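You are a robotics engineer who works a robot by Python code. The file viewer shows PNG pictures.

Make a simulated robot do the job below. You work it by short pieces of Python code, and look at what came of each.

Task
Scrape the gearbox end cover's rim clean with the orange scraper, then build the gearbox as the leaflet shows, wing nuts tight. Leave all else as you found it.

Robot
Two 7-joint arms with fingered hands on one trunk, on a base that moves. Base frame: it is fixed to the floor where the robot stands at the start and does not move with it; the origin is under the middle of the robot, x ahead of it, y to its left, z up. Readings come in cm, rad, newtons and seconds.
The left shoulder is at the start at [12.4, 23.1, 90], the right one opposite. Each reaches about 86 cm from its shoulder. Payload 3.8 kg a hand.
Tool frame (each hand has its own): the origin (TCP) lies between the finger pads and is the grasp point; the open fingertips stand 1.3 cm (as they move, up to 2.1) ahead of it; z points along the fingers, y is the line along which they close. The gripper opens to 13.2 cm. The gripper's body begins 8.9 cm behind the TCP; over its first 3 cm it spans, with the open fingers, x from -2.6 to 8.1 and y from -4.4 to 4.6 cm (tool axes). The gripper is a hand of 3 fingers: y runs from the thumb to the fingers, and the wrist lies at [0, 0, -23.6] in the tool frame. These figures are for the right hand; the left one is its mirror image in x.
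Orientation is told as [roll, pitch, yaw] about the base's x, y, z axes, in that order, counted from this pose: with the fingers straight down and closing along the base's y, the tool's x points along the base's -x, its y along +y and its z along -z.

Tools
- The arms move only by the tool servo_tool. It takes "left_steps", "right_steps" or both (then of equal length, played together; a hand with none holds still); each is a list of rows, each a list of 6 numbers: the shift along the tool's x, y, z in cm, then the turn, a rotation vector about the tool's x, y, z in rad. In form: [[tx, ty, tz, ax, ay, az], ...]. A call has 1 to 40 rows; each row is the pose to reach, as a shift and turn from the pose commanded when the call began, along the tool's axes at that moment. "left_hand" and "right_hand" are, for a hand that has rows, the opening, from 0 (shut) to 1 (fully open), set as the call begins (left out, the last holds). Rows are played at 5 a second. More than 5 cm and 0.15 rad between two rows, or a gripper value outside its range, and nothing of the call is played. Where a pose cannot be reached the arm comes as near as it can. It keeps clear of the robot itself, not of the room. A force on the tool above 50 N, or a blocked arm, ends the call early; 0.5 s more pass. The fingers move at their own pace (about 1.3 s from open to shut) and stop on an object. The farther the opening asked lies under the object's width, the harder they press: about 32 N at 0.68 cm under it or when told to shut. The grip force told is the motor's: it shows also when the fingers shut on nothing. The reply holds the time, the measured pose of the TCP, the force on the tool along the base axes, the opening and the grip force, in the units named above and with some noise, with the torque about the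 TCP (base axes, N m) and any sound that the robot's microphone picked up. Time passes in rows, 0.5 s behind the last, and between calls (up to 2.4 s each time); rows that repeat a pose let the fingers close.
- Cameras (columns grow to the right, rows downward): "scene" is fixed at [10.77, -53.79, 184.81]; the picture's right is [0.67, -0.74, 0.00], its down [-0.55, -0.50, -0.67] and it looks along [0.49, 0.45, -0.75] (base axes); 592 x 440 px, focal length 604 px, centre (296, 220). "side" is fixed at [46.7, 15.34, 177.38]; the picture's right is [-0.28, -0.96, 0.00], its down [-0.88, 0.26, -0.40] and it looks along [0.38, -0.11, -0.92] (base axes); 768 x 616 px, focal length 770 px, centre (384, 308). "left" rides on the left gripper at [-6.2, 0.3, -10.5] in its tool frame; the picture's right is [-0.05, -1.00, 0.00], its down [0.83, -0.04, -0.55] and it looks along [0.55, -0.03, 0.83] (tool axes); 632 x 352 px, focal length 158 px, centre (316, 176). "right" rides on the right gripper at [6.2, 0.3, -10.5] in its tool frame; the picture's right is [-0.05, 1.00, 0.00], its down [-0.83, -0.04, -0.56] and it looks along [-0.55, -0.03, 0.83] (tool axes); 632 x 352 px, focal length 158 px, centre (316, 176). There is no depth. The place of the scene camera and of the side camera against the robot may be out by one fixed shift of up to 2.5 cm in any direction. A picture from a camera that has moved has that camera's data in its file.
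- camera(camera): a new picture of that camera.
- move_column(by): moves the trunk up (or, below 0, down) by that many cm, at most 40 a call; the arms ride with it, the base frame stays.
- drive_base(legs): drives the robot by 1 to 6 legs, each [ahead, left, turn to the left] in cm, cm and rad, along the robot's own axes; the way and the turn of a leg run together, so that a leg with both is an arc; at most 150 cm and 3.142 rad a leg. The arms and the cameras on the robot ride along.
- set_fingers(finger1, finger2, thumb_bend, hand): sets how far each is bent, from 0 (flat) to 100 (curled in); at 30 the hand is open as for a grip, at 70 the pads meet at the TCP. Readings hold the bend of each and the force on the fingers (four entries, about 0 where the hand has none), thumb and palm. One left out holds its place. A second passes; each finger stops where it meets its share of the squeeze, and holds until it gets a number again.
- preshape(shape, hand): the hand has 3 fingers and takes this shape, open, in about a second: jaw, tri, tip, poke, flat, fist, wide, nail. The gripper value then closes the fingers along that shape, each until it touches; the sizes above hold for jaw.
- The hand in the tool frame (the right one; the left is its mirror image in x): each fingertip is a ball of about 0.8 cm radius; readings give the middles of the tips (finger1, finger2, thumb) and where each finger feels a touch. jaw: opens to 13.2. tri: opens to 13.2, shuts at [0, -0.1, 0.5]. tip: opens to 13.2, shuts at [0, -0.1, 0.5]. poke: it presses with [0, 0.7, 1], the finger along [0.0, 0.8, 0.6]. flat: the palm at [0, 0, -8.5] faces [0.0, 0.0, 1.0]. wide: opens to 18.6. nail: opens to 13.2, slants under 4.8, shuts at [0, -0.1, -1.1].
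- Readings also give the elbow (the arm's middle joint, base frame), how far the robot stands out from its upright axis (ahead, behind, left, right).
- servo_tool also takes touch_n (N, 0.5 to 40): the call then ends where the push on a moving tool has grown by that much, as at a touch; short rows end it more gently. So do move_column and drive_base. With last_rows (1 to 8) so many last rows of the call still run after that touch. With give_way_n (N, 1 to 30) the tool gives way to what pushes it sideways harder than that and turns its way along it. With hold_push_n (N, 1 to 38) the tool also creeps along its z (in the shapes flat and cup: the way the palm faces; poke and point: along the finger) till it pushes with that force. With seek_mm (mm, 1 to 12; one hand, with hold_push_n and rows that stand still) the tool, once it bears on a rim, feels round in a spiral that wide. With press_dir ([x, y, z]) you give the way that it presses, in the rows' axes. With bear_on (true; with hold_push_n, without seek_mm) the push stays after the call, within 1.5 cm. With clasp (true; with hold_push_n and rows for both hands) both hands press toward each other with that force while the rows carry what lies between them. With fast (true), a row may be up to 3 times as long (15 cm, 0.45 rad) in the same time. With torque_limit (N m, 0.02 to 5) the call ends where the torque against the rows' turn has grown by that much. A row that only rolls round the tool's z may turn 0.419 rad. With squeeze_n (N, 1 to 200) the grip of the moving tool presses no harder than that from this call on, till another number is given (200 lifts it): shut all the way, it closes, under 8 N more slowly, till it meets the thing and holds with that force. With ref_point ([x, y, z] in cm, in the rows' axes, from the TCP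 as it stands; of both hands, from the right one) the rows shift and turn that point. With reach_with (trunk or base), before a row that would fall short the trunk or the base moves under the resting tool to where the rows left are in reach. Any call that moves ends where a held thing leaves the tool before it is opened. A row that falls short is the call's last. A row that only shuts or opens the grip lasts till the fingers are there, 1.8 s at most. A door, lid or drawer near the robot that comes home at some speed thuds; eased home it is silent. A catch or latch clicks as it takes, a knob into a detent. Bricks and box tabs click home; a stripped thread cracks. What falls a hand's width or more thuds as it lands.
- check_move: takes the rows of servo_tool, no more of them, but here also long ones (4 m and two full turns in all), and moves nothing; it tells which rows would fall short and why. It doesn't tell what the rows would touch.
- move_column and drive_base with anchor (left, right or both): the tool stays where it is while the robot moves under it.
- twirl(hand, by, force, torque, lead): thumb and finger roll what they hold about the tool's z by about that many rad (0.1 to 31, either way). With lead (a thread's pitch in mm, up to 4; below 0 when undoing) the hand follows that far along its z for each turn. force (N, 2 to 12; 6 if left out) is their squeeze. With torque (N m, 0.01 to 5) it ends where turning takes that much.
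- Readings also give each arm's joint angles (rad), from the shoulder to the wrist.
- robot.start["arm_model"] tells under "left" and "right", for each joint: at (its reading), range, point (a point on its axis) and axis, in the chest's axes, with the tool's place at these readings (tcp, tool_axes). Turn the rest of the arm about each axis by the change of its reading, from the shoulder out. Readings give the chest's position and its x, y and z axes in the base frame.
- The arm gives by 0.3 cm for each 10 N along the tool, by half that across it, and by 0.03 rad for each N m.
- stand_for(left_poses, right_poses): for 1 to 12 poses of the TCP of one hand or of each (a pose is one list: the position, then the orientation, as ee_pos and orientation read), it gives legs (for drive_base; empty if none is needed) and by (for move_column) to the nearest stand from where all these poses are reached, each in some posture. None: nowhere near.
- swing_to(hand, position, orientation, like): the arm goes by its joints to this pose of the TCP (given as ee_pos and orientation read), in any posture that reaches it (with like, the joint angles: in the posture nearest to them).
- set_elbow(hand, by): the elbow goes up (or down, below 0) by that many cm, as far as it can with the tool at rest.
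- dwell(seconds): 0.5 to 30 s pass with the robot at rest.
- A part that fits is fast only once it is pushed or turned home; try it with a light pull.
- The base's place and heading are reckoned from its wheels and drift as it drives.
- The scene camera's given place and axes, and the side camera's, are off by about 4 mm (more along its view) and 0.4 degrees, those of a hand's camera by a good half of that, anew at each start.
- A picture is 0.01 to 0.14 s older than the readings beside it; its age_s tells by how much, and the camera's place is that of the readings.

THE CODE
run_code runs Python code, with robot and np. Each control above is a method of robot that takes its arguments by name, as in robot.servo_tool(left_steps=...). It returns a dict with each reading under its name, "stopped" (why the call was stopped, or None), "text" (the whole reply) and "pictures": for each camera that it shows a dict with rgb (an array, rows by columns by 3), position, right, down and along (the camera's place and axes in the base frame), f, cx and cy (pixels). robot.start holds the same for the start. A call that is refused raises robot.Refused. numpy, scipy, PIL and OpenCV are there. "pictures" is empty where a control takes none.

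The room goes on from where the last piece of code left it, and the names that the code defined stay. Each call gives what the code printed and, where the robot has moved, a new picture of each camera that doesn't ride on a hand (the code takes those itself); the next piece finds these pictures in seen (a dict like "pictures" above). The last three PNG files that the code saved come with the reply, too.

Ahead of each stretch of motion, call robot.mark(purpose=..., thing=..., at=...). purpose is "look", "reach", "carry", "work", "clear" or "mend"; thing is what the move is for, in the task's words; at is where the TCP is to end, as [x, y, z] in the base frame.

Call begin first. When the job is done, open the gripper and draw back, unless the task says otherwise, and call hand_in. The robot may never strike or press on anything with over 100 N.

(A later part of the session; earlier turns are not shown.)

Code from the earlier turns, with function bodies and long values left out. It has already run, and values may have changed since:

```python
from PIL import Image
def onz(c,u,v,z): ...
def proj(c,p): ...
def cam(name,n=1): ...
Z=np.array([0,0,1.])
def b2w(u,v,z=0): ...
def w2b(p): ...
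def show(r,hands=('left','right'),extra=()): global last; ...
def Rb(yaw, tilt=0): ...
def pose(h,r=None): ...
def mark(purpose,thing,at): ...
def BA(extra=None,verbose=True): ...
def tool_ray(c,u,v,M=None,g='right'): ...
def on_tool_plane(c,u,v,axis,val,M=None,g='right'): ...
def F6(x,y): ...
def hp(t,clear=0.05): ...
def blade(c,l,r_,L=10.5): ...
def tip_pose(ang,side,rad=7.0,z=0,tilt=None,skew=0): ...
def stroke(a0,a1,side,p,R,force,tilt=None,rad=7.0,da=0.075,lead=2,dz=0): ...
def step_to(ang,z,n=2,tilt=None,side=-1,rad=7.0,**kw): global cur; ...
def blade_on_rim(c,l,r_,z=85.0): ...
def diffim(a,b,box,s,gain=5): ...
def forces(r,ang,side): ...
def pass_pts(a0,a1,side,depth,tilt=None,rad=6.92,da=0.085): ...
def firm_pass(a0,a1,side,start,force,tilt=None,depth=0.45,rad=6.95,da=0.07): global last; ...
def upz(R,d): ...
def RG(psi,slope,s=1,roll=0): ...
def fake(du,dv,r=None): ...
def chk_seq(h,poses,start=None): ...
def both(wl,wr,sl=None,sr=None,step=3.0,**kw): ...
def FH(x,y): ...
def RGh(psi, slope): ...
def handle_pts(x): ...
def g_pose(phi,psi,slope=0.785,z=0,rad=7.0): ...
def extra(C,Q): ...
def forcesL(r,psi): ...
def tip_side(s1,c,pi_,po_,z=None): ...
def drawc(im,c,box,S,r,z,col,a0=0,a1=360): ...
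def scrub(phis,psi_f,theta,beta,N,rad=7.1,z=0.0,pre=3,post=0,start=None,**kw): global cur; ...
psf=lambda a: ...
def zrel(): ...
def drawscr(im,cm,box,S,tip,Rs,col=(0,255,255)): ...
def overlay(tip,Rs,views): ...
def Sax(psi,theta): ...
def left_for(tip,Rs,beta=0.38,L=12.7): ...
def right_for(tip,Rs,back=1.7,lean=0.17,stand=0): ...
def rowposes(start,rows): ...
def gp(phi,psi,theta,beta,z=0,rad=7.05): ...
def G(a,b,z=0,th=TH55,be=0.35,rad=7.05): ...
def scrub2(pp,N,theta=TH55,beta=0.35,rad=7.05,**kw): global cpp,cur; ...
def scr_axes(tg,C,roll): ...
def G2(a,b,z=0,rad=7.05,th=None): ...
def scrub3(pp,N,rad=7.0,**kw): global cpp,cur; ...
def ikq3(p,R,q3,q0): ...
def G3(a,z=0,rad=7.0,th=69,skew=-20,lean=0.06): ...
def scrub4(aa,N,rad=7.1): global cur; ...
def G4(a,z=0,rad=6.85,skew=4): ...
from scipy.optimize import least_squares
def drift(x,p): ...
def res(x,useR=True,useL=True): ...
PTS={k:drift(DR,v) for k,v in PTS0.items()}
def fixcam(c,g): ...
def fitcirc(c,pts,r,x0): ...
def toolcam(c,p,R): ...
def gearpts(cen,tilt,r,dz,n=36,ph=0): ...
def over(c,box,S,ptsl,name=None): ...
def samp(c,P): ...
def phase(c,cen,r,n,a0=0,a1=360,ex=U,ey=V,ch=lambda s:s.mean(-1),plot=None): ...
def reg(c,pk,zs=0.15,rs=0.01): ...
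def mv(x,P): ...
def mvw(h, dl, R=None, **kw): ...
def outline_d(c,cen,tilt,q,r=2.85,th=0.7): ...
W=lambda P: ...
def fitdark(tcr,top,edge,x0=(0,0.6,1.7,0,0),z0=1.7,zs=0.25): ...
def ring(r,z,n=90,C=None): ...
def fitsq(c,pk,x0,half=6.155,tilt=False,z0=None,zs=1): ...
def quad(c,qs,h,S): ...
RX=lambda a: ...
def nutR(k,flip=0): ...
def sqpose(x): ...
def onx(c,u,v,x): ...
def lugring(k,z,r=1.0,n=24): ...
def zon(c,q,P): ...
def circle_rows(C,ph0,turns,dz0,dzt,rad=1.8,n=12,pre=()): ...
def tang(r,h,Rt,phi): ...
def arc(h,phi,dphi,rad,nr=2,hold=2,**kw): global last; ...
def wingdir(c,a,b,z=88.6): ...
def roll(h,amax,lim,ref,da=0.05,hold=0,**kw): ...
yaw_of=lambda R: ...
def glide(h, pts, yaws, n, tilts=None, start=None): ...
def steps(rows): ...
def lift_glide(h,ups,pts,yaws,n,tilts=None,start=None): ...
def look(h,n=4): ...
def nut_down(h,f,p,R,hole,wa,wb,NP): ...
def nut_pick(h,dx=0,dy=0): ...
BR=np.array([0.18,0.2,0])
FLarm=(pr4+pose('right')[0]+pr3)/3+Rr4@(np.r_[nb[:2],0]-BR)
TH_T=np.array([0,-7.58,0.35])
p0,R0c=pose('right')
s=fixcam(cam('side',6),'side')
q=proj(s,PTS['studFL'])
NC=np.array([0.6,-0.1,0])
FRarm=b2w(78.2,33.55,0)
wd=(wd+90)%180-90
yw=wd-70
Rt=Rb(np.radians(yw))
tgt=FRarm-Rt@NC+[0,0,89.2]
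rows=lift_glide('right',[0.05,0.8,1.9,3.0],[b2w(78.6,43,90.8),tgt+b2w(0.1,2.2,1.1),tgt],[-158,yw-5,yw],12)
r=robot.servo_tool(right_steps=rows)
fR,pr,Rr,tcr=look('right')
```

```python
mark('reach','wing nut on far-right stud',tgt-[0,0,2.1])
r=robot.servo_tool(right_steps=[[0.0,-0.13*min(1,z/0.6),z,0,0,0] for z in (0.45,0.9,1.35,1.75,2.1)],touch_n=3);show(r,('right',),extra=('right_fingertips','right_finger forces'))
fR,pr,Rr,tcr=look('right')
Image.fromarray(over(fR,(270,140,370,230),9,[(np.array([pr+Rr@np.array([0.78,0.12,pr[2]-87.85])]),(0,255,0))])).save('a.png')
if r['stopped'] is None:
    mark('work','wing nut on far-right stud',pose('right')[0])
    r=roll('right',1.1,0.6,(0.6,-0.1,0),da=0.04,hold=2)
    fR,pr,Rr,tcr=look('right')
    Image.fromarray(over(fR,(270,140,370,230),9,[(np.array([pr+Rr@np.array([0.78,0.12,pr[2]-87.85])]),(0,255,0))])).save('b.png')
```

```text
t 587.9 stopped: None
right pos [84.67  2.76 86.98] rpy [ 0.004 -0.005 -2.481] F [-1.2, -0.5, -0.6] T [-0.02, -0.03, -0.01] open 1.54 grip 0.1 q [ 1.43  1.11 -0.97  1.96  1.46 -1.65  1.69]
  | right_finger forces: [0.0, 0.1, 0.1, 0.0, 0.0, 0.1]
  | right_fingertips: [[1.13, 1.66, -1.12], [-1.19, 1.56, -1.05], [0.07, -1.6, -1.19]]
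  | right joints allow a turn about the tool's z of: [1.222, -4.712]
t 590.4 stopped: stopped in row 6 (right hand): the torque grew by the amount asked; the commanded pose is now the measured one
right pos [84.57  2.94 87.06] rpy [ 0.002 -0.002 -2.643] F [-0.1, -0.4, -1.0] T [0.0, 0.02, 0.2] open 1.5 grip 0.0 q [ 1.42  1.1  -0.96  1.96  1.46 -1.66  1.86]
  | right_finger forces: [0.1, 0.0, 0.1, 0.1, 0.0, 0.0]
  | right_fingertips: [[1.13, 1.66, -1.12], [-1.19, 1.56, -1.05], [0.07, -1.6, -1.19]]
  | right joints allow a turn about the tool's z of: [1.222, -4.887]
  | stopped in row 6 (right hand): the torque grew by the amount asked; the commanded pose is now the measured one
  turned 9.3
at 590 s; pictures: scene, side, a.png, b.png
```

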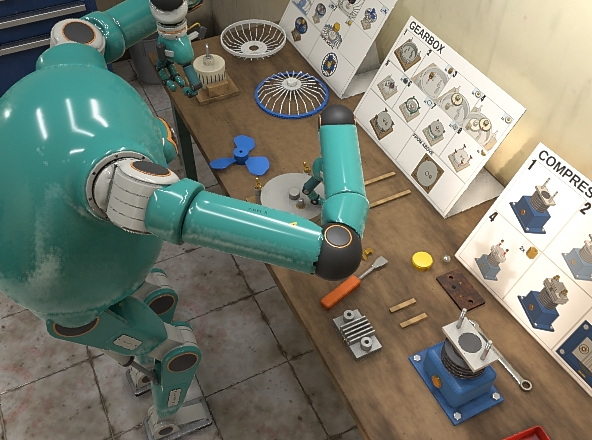

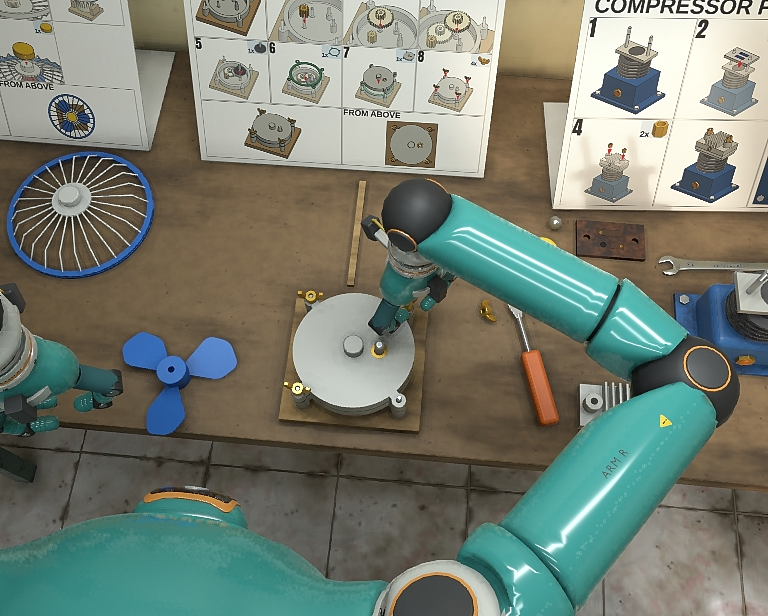

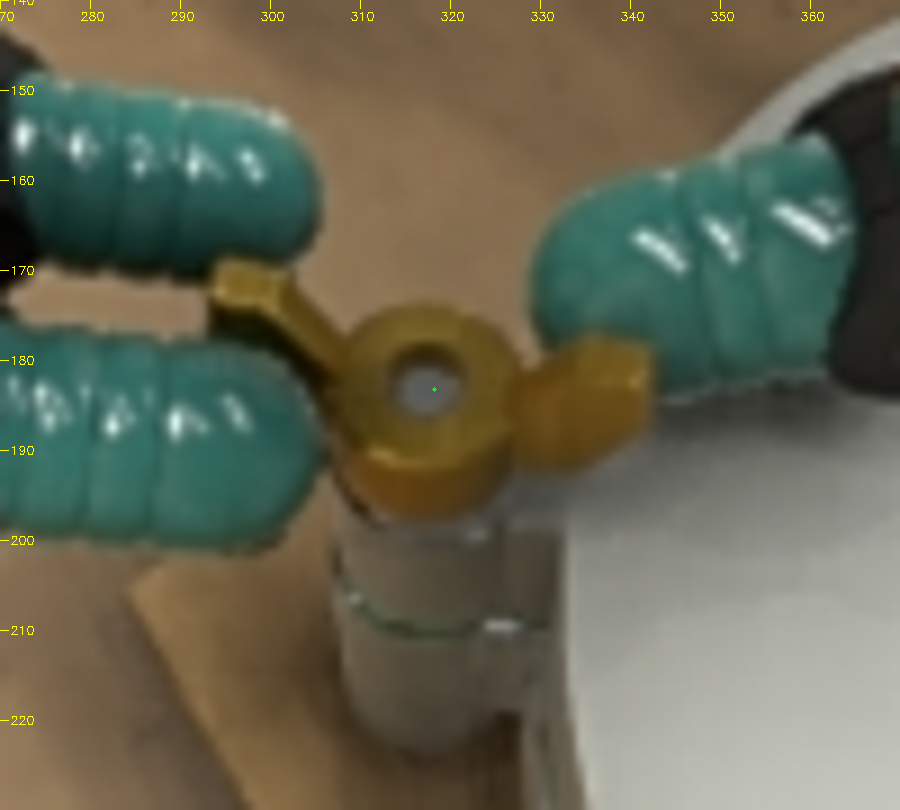

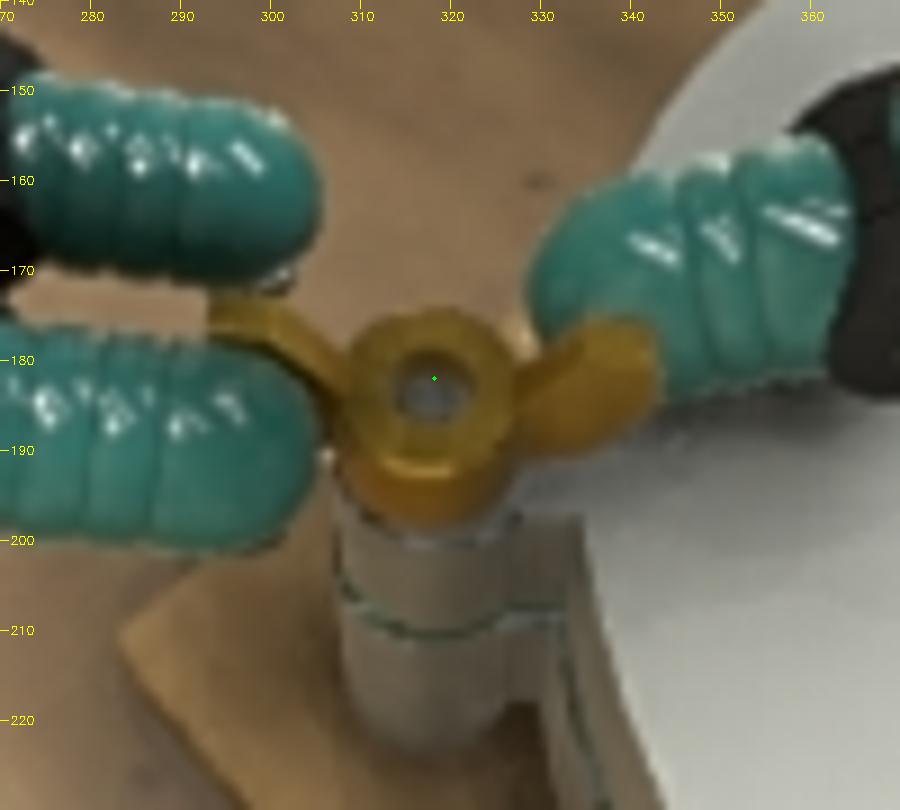

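```python
s=fixcam(cam('side',10),'side');sc=fixcam(cam('scene',10),'scene')
over(s,(468,291,508,331),24,[],'a.png');over(sc,(349,236,385,272),24,[],'b.png')
for q in [(488,311),(513,296),(516,312),(522,330),(530,355),(547,422),(598,303),(598,343),(628,305),(628,345),(541,252),(428,310),(418,431)]: print(q,np.round(w2b(onz(s,*q,80.6)),1))
```

```text
(488, 311) [81.3 22.8 80.6]
(513, 296) [83.9 19.4 80.6]
(516, 312) [81.5 19.  80.6]
(522, 330) [78.9 18.1 80.6]
(530, 355) [75.4 17.1 80.6]
(547, 422) [66.4 14.9 80.6]
(598, 303) [83.7  7.8 80.6]
(598, 343) [77.8  8.  80.6]
(628, 305) [83.7  3.7 80.6]
(628, 345) [77.8  4.  80.6]
(541, 252) [91.  15.5 80.6]
(428, 310) [80.8 30.9 80.6]
(418, 431) [63.9 31.3 80.6]
at 590 s; pictures: a.png, b.png
```

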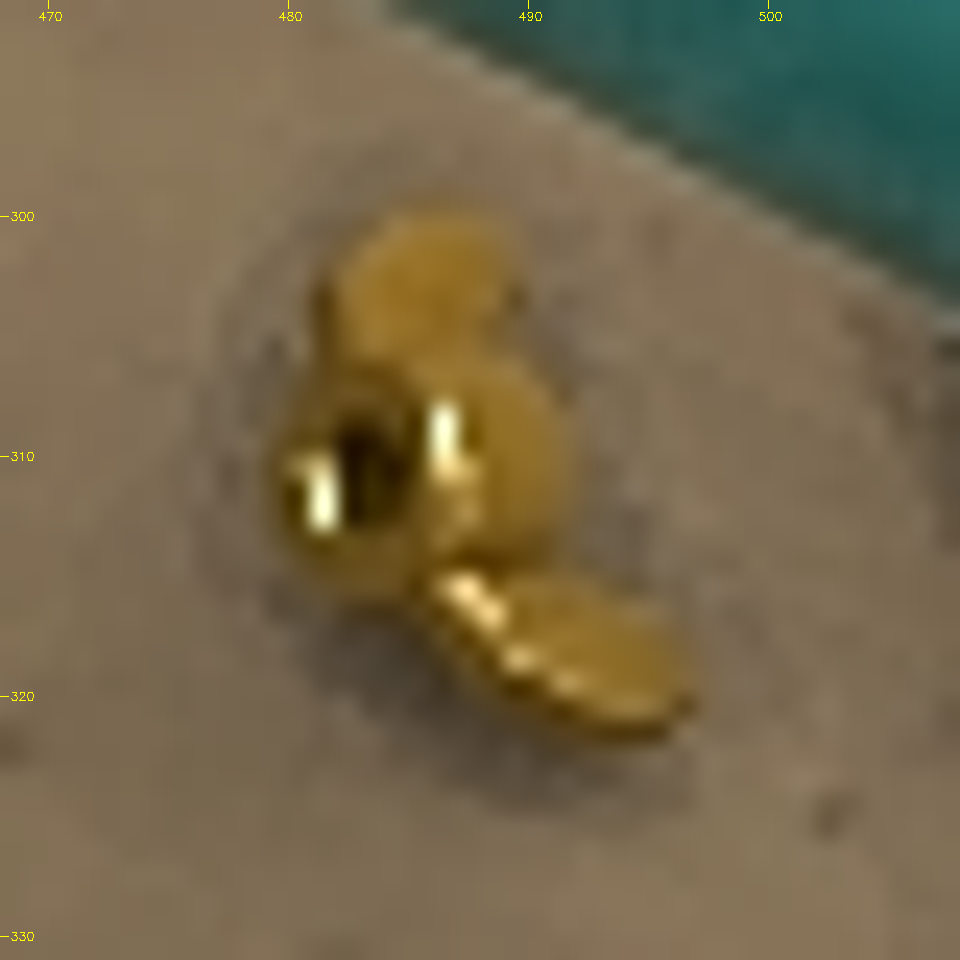

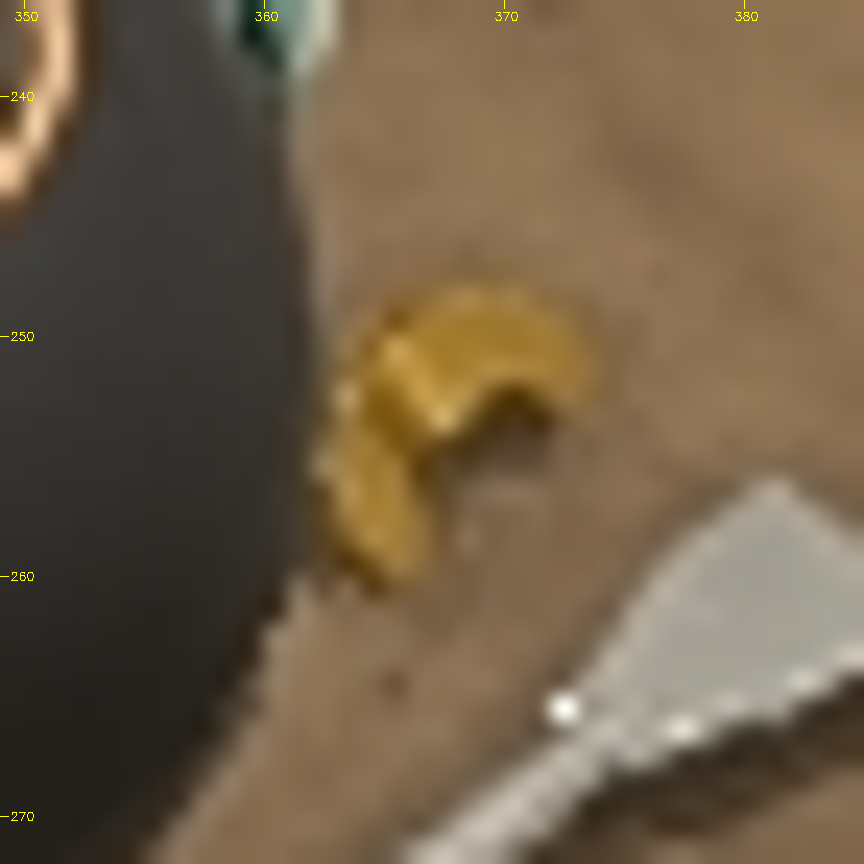

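```python
wd3=wingdir(s,(487,301),(494,320),80.5);print('wing line',wd3)
hub3=onz(s,488.3,310.0,81.75);print(w2b(hub3))
yw=wd3-180;Rt=Rb(np.radians(yw))@RX(-3)
tip=hub3+b2w(0,-0.35,0);tip[2]=84.6
tgt=tip-Rt@TH_T
mid=b2w(80.6,26,91.2)
rows=lift_glide('right',[0.05,0.8,1.9,3.0],[b2w(78.9,30.5,90.9),mid],[-136,-147],6)
for i in range(len(rows)): rows[i][5]-=0.09*(1 if i<4 else max(0,1-(i-3)/4))
print(steps(rows))
mark('clear','wing nut on far-right stud',mid)
r=robot.servo_tool(right_steps=rows);show(r,('right',))
rows=glide('right',[tgt+b2w(-0.8,2.2,3.2),tgt],[yw+4,yw],9,tilts=[-2,-3]);print(steps(rows))
mark('mend','fallen wing nut',tgt)
r=robot.servo_tool(right_steps=rows,right_hand=1.0);show(r,('right',),extra=('right_fingertips',))
fR,pr,Rr,tcr=look('right',6)
Image.fromarray(over(fR,(350,150,450,240),10,[(np.array([hub3+b2w(0,-0.35,0),pr+Rr@(TH_T+BR)]),(255,0,0))])).save('a.png')
Image.fromarray(over(fR,(0,0,632,352),2,[])).save('b.png')
```

```text
wing line 20.0292187811928
[80.95 22.87 81.75]
(1.62, 0.09)
t 592.6 stopped: None
right pos [84.27 -4.93 91.05] rpy [-0.002  0.    -2.946] F [-0.1, -1.2, 0.0] T [-0.03, -0.01, -0.01] open 1.5 grip 0.0 q [ 1.42  1.26 -0.87  1.86  1.55 -1.69  1.93]
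  | right joints allow a turn about the tool's z of: [1.047, -4.887]
(1.75, 0.031)
t 594.8 stopped: None
right pos [ 83.67 -15.49  85.61] rpy [ 0.053 -0.001  3.126] F [-0.9, -0.4, 0.0] T [-0.02, 0.0, 0.01] open 13.19 grip 0.1 q [ 1.28  1.33 -0.91  1.66  1.45 -1.55  1.84]
  | right_fingertips: [[1.22, 7.36, 0.63], [-1.2, 7.39, 0.6], [0.03, -7.45, 0.46]]
  | right joints allow a turn about the tool's z of: [1.047, -4.712]
at 595 s; pictures: scene, side, a.png, b.png
```

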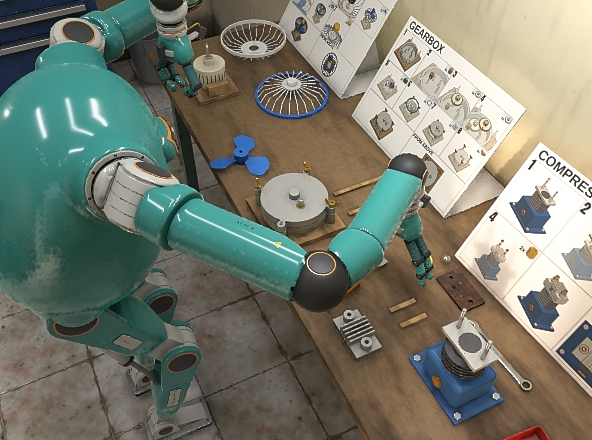

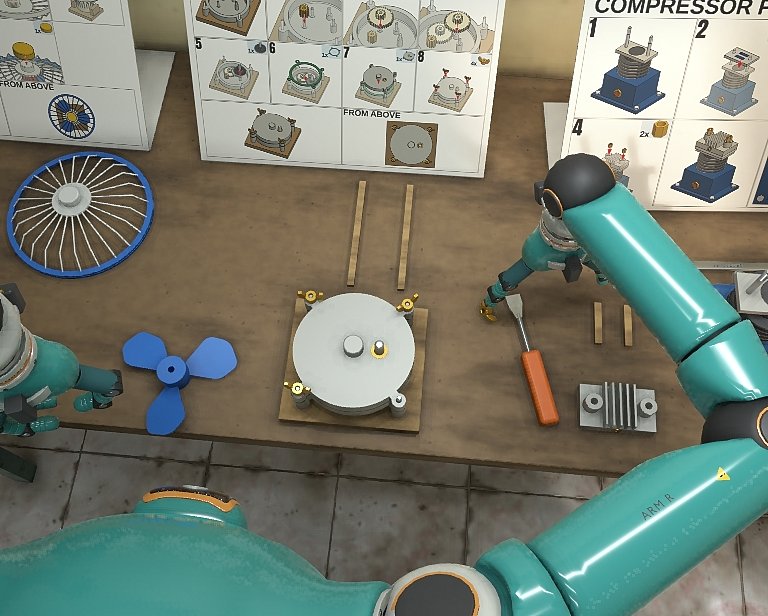

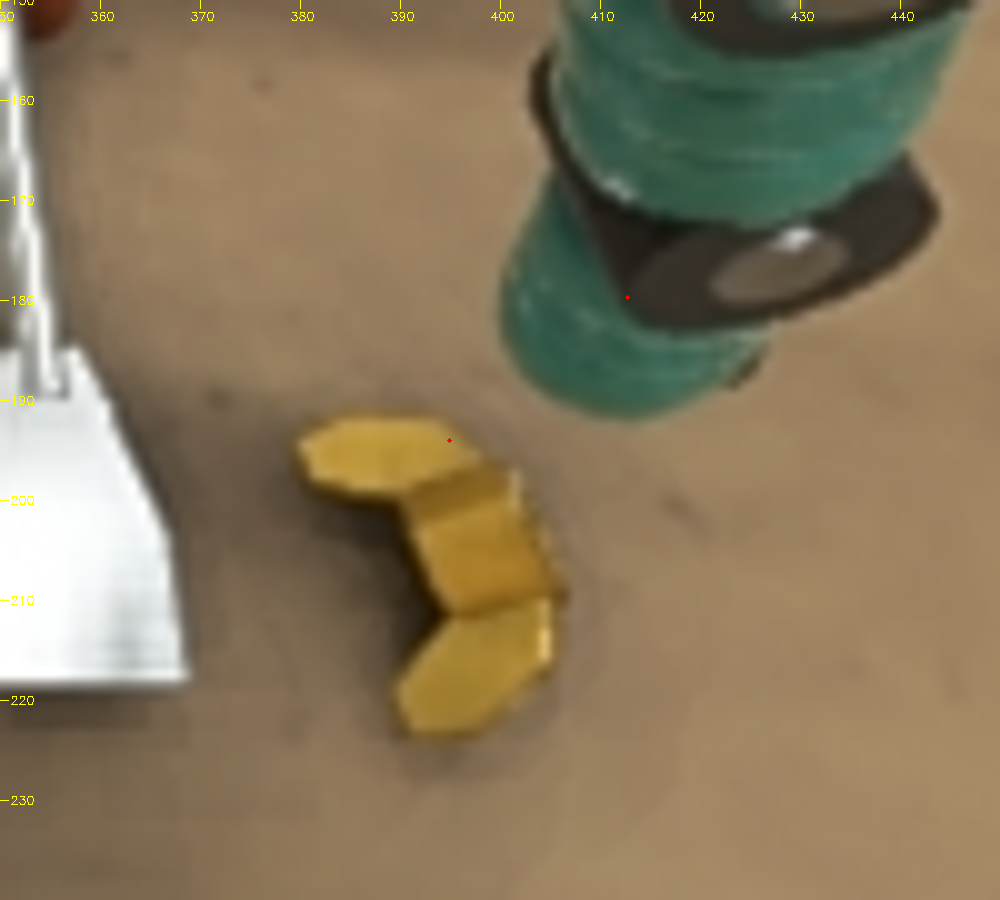

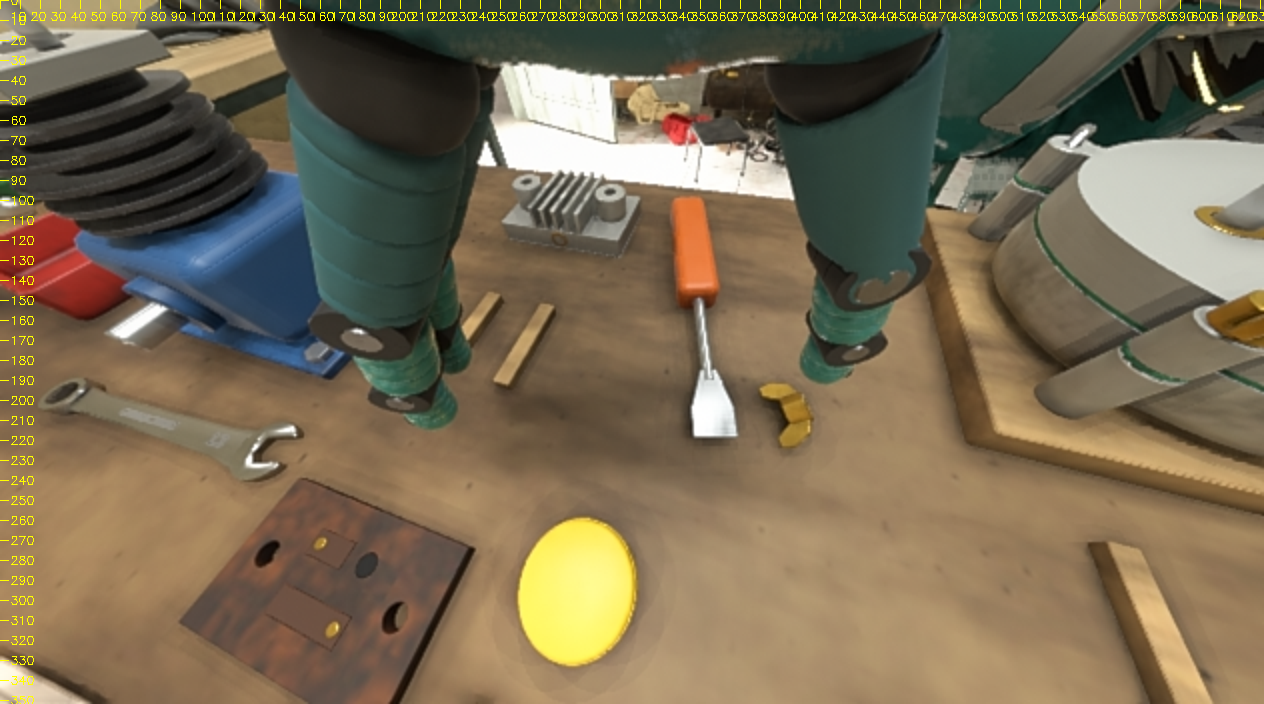

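```python
def nutmodel(u,v,hd,tilt,zt):
    b=b2w(np.cos(hd),np.sin(hd),0);w=b2w(np.sin(hd),-np.cos(hd),0)   # b: towards the base; w: wing line
    a=-b*np.cos(tilt)-Z*np.sin(tilt);r_=-b*np.sin(tilt)+Z*np.cos(tilt)
    P=b2w(u,v,zt);top=P+0.725*r_;bot=top-a*1.0
    return dict(b=b,w=w,a=a,r=r_,P=P,top=top,bot=bot)
def nutpts(m):
    t=np.linspace(0,2*np.pi,24,endpoint=False);ring_=0.725*(np.outer(np.cos(t),m['w'])+np.outer(np.sin(t),m['r']))
    W=[m['bot']+sg*x_*m['w']+h_*m['a']+0.17*m['r'] for sg in(1,-1) for x_,h_ in((0.72,0.15),(1.3,0.5),(1.65,1.25),(1.55,1.7),(1.2,1.7),(0.72,1.0))]
    return m['top']+ring_,m['bot']+ring_,np.array(W)
zt=80.17+(pr[2]-pose('right')[0][2])/2-0.05;print(zt)
def res(x):
    m=nutmodel(*x,zt);T_,B_,W_=nutpts(m)
    t=np.linspace(0,2*np.pi,90);ring_=0.725*(np.outer(np.cos(t),m['w'])+np.outer(np.sin(t),m['r']))
    qt=proj(fR,m['top']+ring_);qb=proj(fR,m['bot']+ring_)
    return np.r_[qt[qt[:,1].argmin()]-(390.3,199.7),qt[qt[:,1].argmax()]-(395.7,212.2),qb[qb[:,1].argmin()]-(401,196.5),qb[qb[:,1].argmax()]-(406.3,209.5),(x[2]-np.radians(110))*10,(x[3]-np.radians(20))*10]
so=least_squares(res,[81.3,22.3,np.radians(110),np.radians(20)],diff_step=1e-3);print(so.x[:2],np.degrees(so.x[2:]),np.round(so.fun,1))
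m=nutmodel(*so.x,zt);T_,B_,W_=nutpts(m)
over(fR,(370,180,420,230),18,[(T_,(255,0,0)),(B_,(0,0,255)),(W_,(0,255,0))],'a.png')
s=fixcam(cam('side',8),'side');m2=nutmodel(so.x[0],so.x[1]+0.35,so.x[2],so.x[3],80.17);T2,B2,W2=nutpts(m2)
over(s,(468,291,508,331),24,[(T2,(255,0,0)),(B2,(0,0,255)),(W2,(0,255,0))],'b.png');
```

```text
80.11046272472593
[81.62 22.91] [113.24  20.81] [-0.1 -1.2 -0.1  0.8 -0.2 -0.8  0.3  0.9  0.6  0.1]
at 595 s; pictures: a.png, b.png
```

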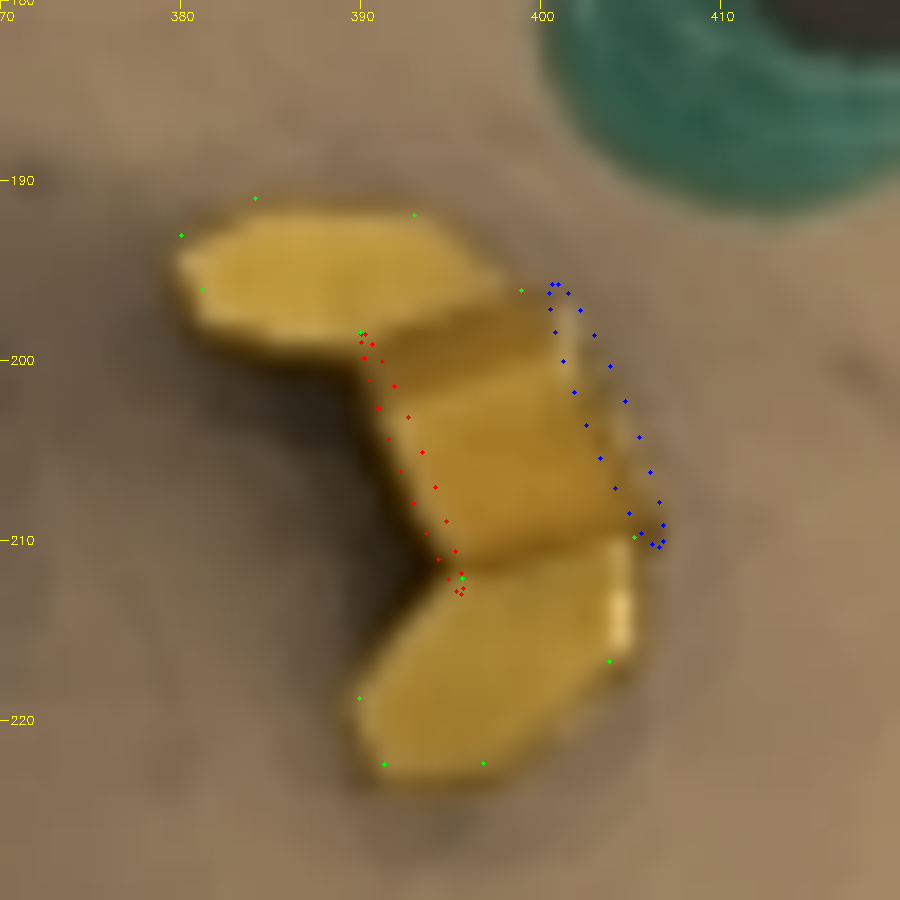

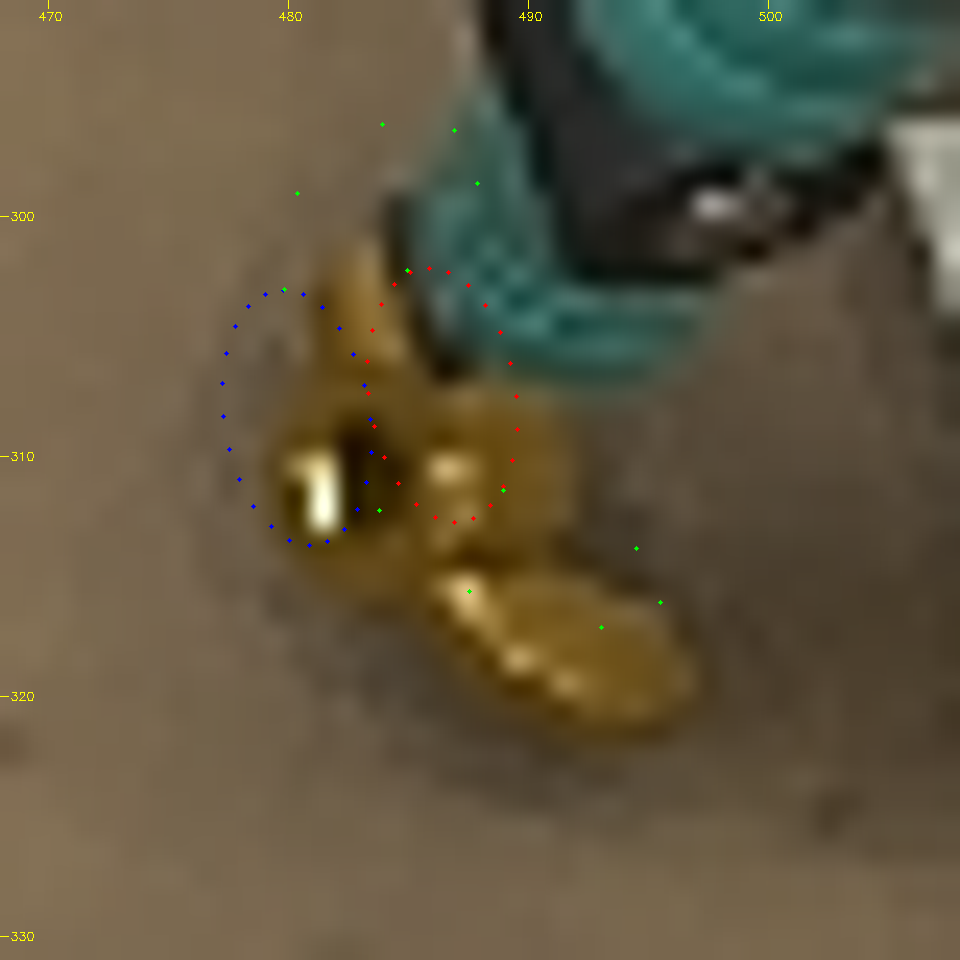

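```python
TH_N=np.array([0.03,-7.47,0.44])
thH=pr+Rr@(TH_N+BR);thA=pose('right')[0]+pose('right')[1]@TH_N
print('thumb hand frame',w2b(thH),'arm',w2b(thA))
thS=onz(s,491.3,301.2,84.75);print('thumb side',w2b(thS))
s0=s
def res2(x):
    m=nutmodel(x[0],x[1],np.radians(112),np.radians(20),80.17)
    return np.r_[proj(s,m['bot'])-(483.3,310.7),proj(s,m['top']+0.725*(m['r']*np.cos(0.2)+m['w']*np.sin(-0.2)))[0]-492]
s2_=least_squares(res2,[81.2,22.8]);print('P side',s2_.x,s2_.fun)
mS=nutmodel(*s2_.x,np.radians(112),np.radians(20),80.17);mH=nutmodel(so.x[0],so.x[1],np.radians(112),np.radians(20),zt)
for nm,mm,th_ in(('side',mS,thS),('hand',mH,thH)):
    d=th_-mm['P'];print(nm,'thumb rel P: along b %.2f  along w %.2f  up %.2f'%(d@mm['b'],d@mm['w'],d[2]))
T2,B2,W2=nutpts(mS)
t=np.linspace(0,2*np.pi,24);cir=thS+0.8*(np.outer(np.cos(t),s['right'])+np.outer(np.sin(t),s['down']))
over(s,(468,285,508,325),24,[(T2,(255,0,0)),(B2,(0,0,255)),(W2,(0,255,0)),(cir,(255,255,0))],'b.png')
vd=thH-fR['position'];vd/=np.linalg.norm(vd);e1=np.cross(vd,Z);e1/=np.linalg.norm(e1);e2=np.cross(vd,e1)
over(fR,(390,160,440,200),18,[(thH+0.8*(np.outer(np.cos(t),e1)+np.outer(np.sin(t),e2)),(255,255,0))],'a.png');
```

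```text
thumb hand frame [81.28 22.69 84.76] arm [81.1  22.65 84.77]
thumb side [80.87 22.88 84.75]
P side [81.3  22.85] [-0.09 -0.    0.09]
side thumb rel P: along b 0.19  along w -0.39  up 4.58
hand thumb rel P: along b -0.08  along w -0.40  up 4.65
at 595 s; pictures: b.png, a.png
```

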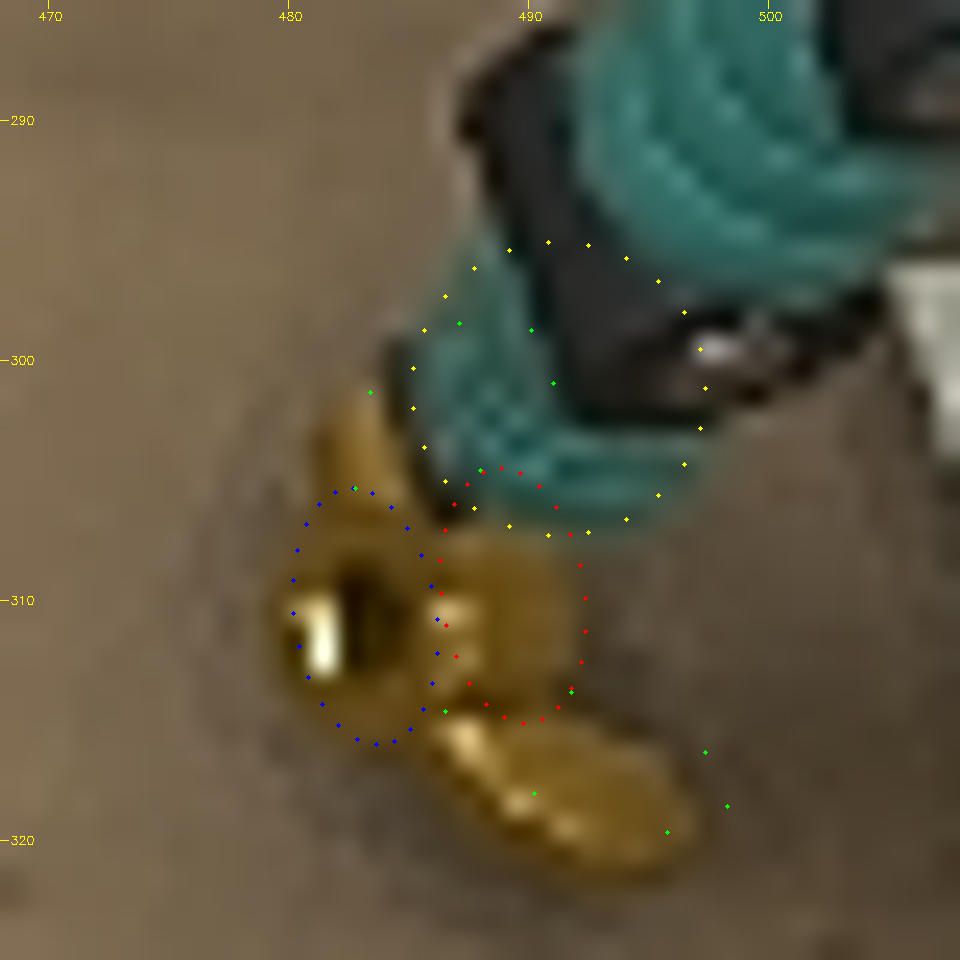

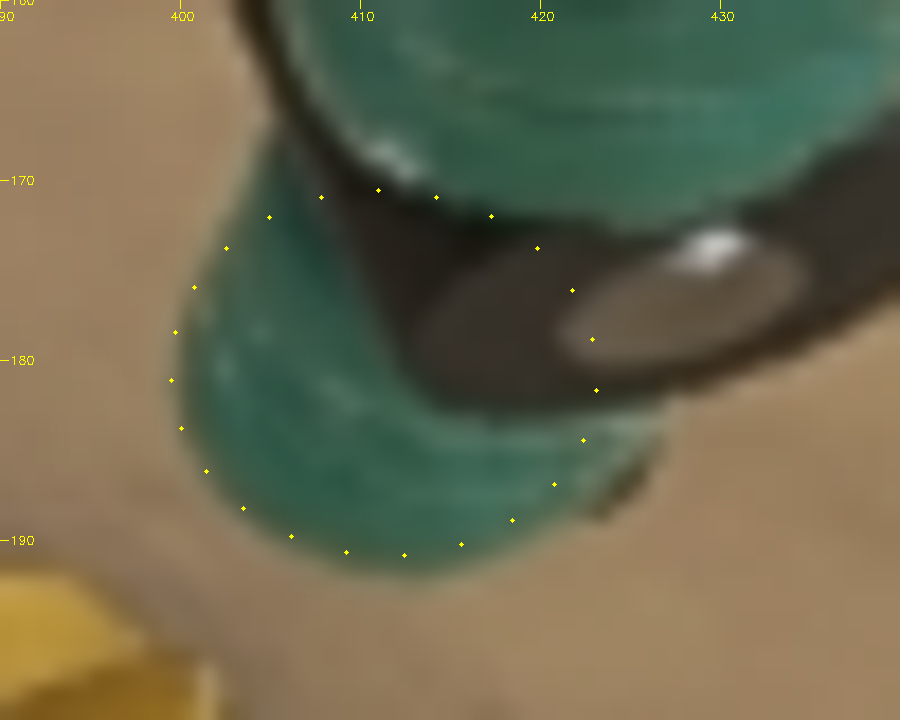

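```python
b_=mH['b'];w_=mH['w']
ex=0.37*w_+0.08*b_
mark('mend','fallen wing nut',pose('right')[0]+ex-[0,0,2.2])
r=mvw('right',[ex*min(1,z/0.9)-[0,0,z] for z in (0.45,0.9,1.35,1.7,1.95,2.15,2.3,2.45,2.6)],touch_n=1.3)
fR,pr,Rr,tcr=look('right',6)
thH=pr+Rr@(np.array(r['right_fingertips'][2])+BR);d=thH-mH['P'];print('b %.2f w %.2f up %.2f'%(d@b_,d@w_,d[2]))
T_,B_,W_=nutpts(mH)
over(fR,(380,160,440,220),15,[(T_,(255,0,0)),(B_,(0,0,255)),(W_,(0,255,0))],'a.png')
s=fixcam(cam('side',8),'side');over(s,(468,285,508,325),24,[(T2,(255,0,0)),(B2,(0,0,255))],'b.png');
```

```text
t 597.0 stopped: stopped in row 9 (right hand): the force on the tool changed by as much as was asked; the commanded pose now lies on the row's line, as far along as the tool got
right pos [ 84.01 -15.43  83.47] rpy [0.052 0.002 3.127] F [0.2, -0.4, 0.8] T [0.07, 0.01, -0.03] open 13.2 grip 0.0 q [ 1.26  1.3  -0.92  1.63  1.42 -1.51  1.84]
  | right_finger forces: [0.0, 0.1, 0.0, 0.0, 0.9, 0.0]
  | right_fingertips: [[1.22, 7.36, 0.63], [-1.2, 7.39, 0.6], [-0.06, -7.61, 0.42]]
  | right joints allow a turn about the tool's z of: [1.222, -4.712]
  | stopped in row 9 (right hand): the force on the tool changed by as much as was asked; the commanded pose now lies on the row's line, as far along as the tool got
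  bench [83.93 15.84 83.47]
b 0.12 w -0.19 up 2.55
at 597 s; pictures: scene, side, a.png, b.png
```

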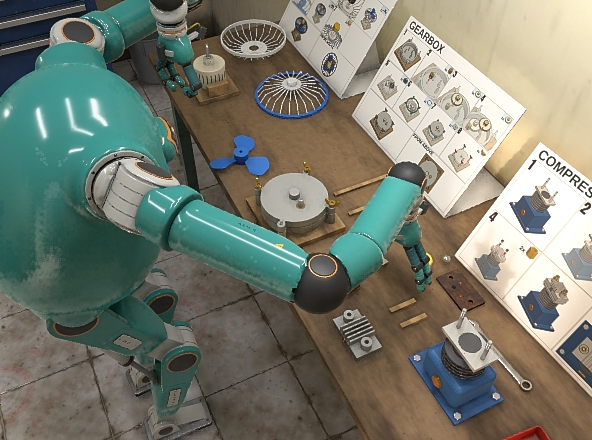

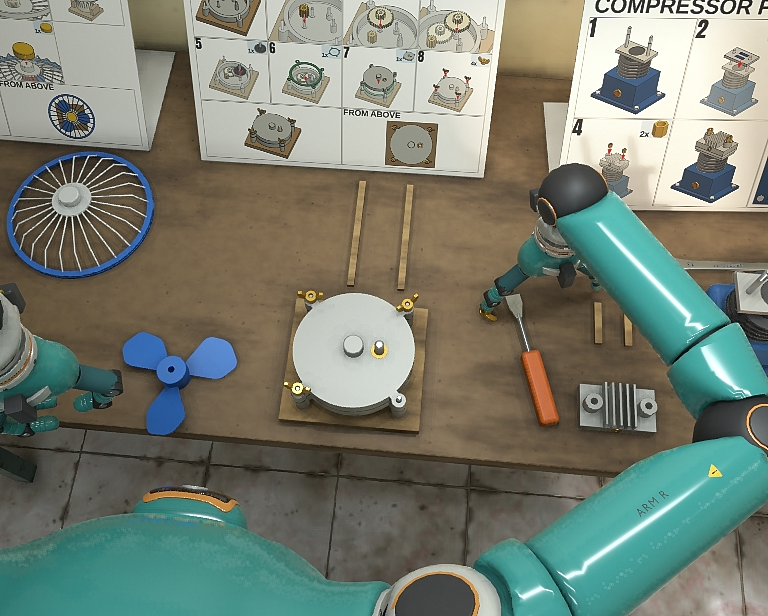

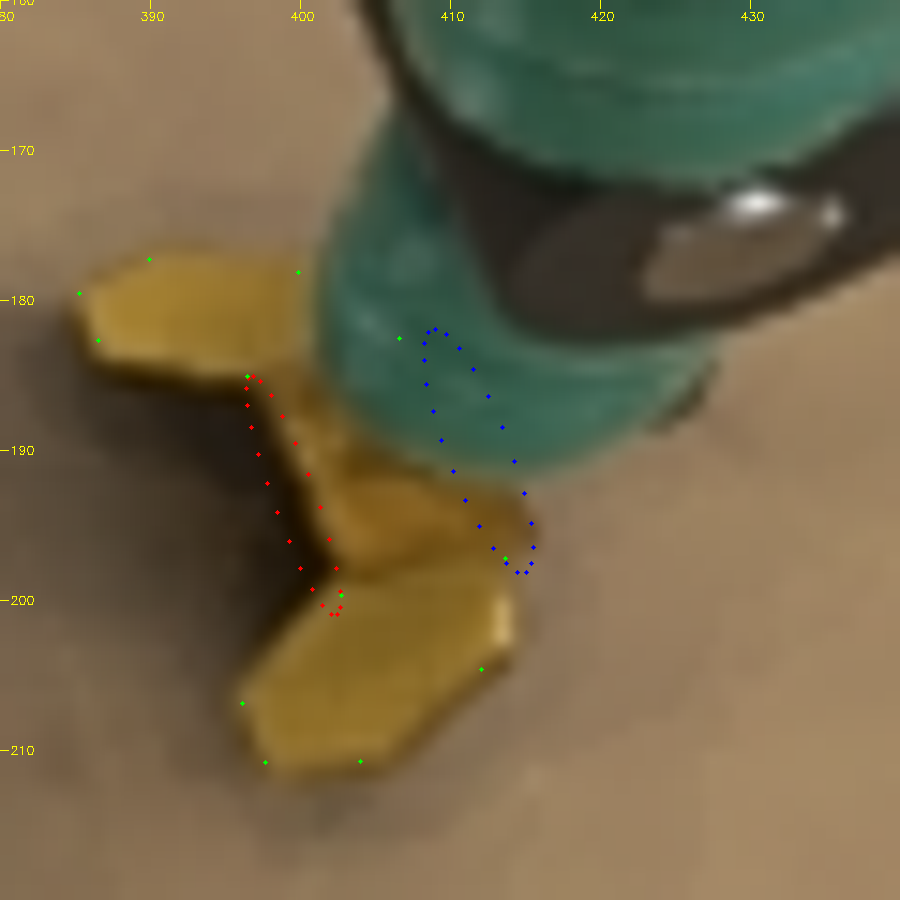

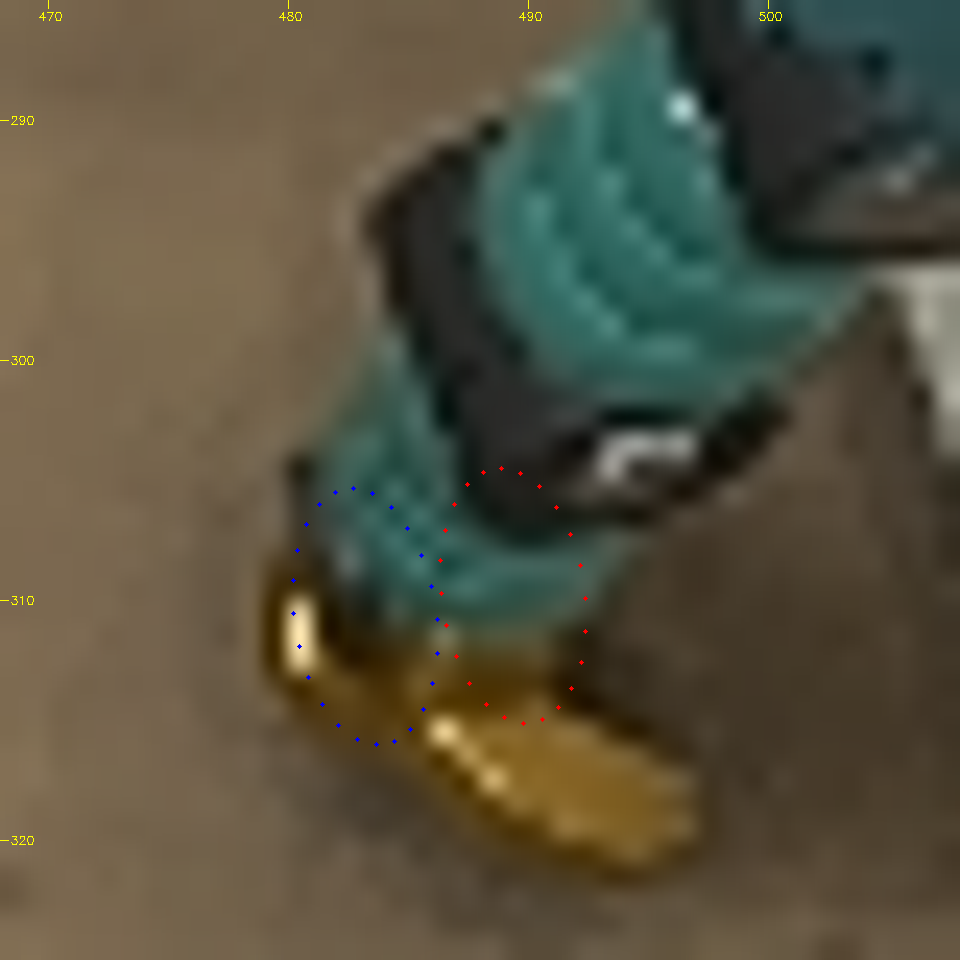

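```python
Rc=pose('right')[1]
mark('mend','fallen wing nut',pose('right')[0]+2.1*b_)
rows=[[0,0,0]]+[b_*x_+w_*0.05*min(1,x_/0.4) for x_ in np.arange(0.1,1.51,0.12)]
r=mvw('right',rows,hold_push_n=2)
fR,pr,Rr,tcr=look('right',6)
thH=pr+Rr@(np.array(r['right_fingertips'][2])+BR);d=thH-mH['P'];print('b %.2f w %.2f up %.2f'%(d@b_,d@w_,d[2]))
over(fR,(370,155,440,225),13,[(T_,(255,0,0)),(B_,(0,0,255))],'a.png')
s=fixcam(cam('side',8),'side');over(s,(458,285,508,335),19,[(T2,(255,0,0)),(B2,(0,0,255))],'b.png');
```

```text
t 600.0 stopped: None
right pos [ 83.94 -13.91  82.91] rpy [ 0.05  -0.001  3.124] F [0.3, 0.0, 2.6] T [0.16, -0.02, 0.02] open 13.13 grip 0.0 q [ 1.25  1.29 -0.92  1.67  1.41 -1.51  1.88]
  | right_finger forces: [0.0, 0.0, 0.0, 0.1, 2.0, 0.0]
  | right_fingertips: [[1.22, 7.36, 0.63], [-1.2, 7.39, 0.6], [0.02, -7.52, 0.38]]
  | right joints allow a turn about the tool's z of: [1.047, -4.887]
  bench [83.32 17.24 82.91]
b 1.47 w -0.14 up 1.96
at 600 s; pictures: scene, side, a.png, b.png
```

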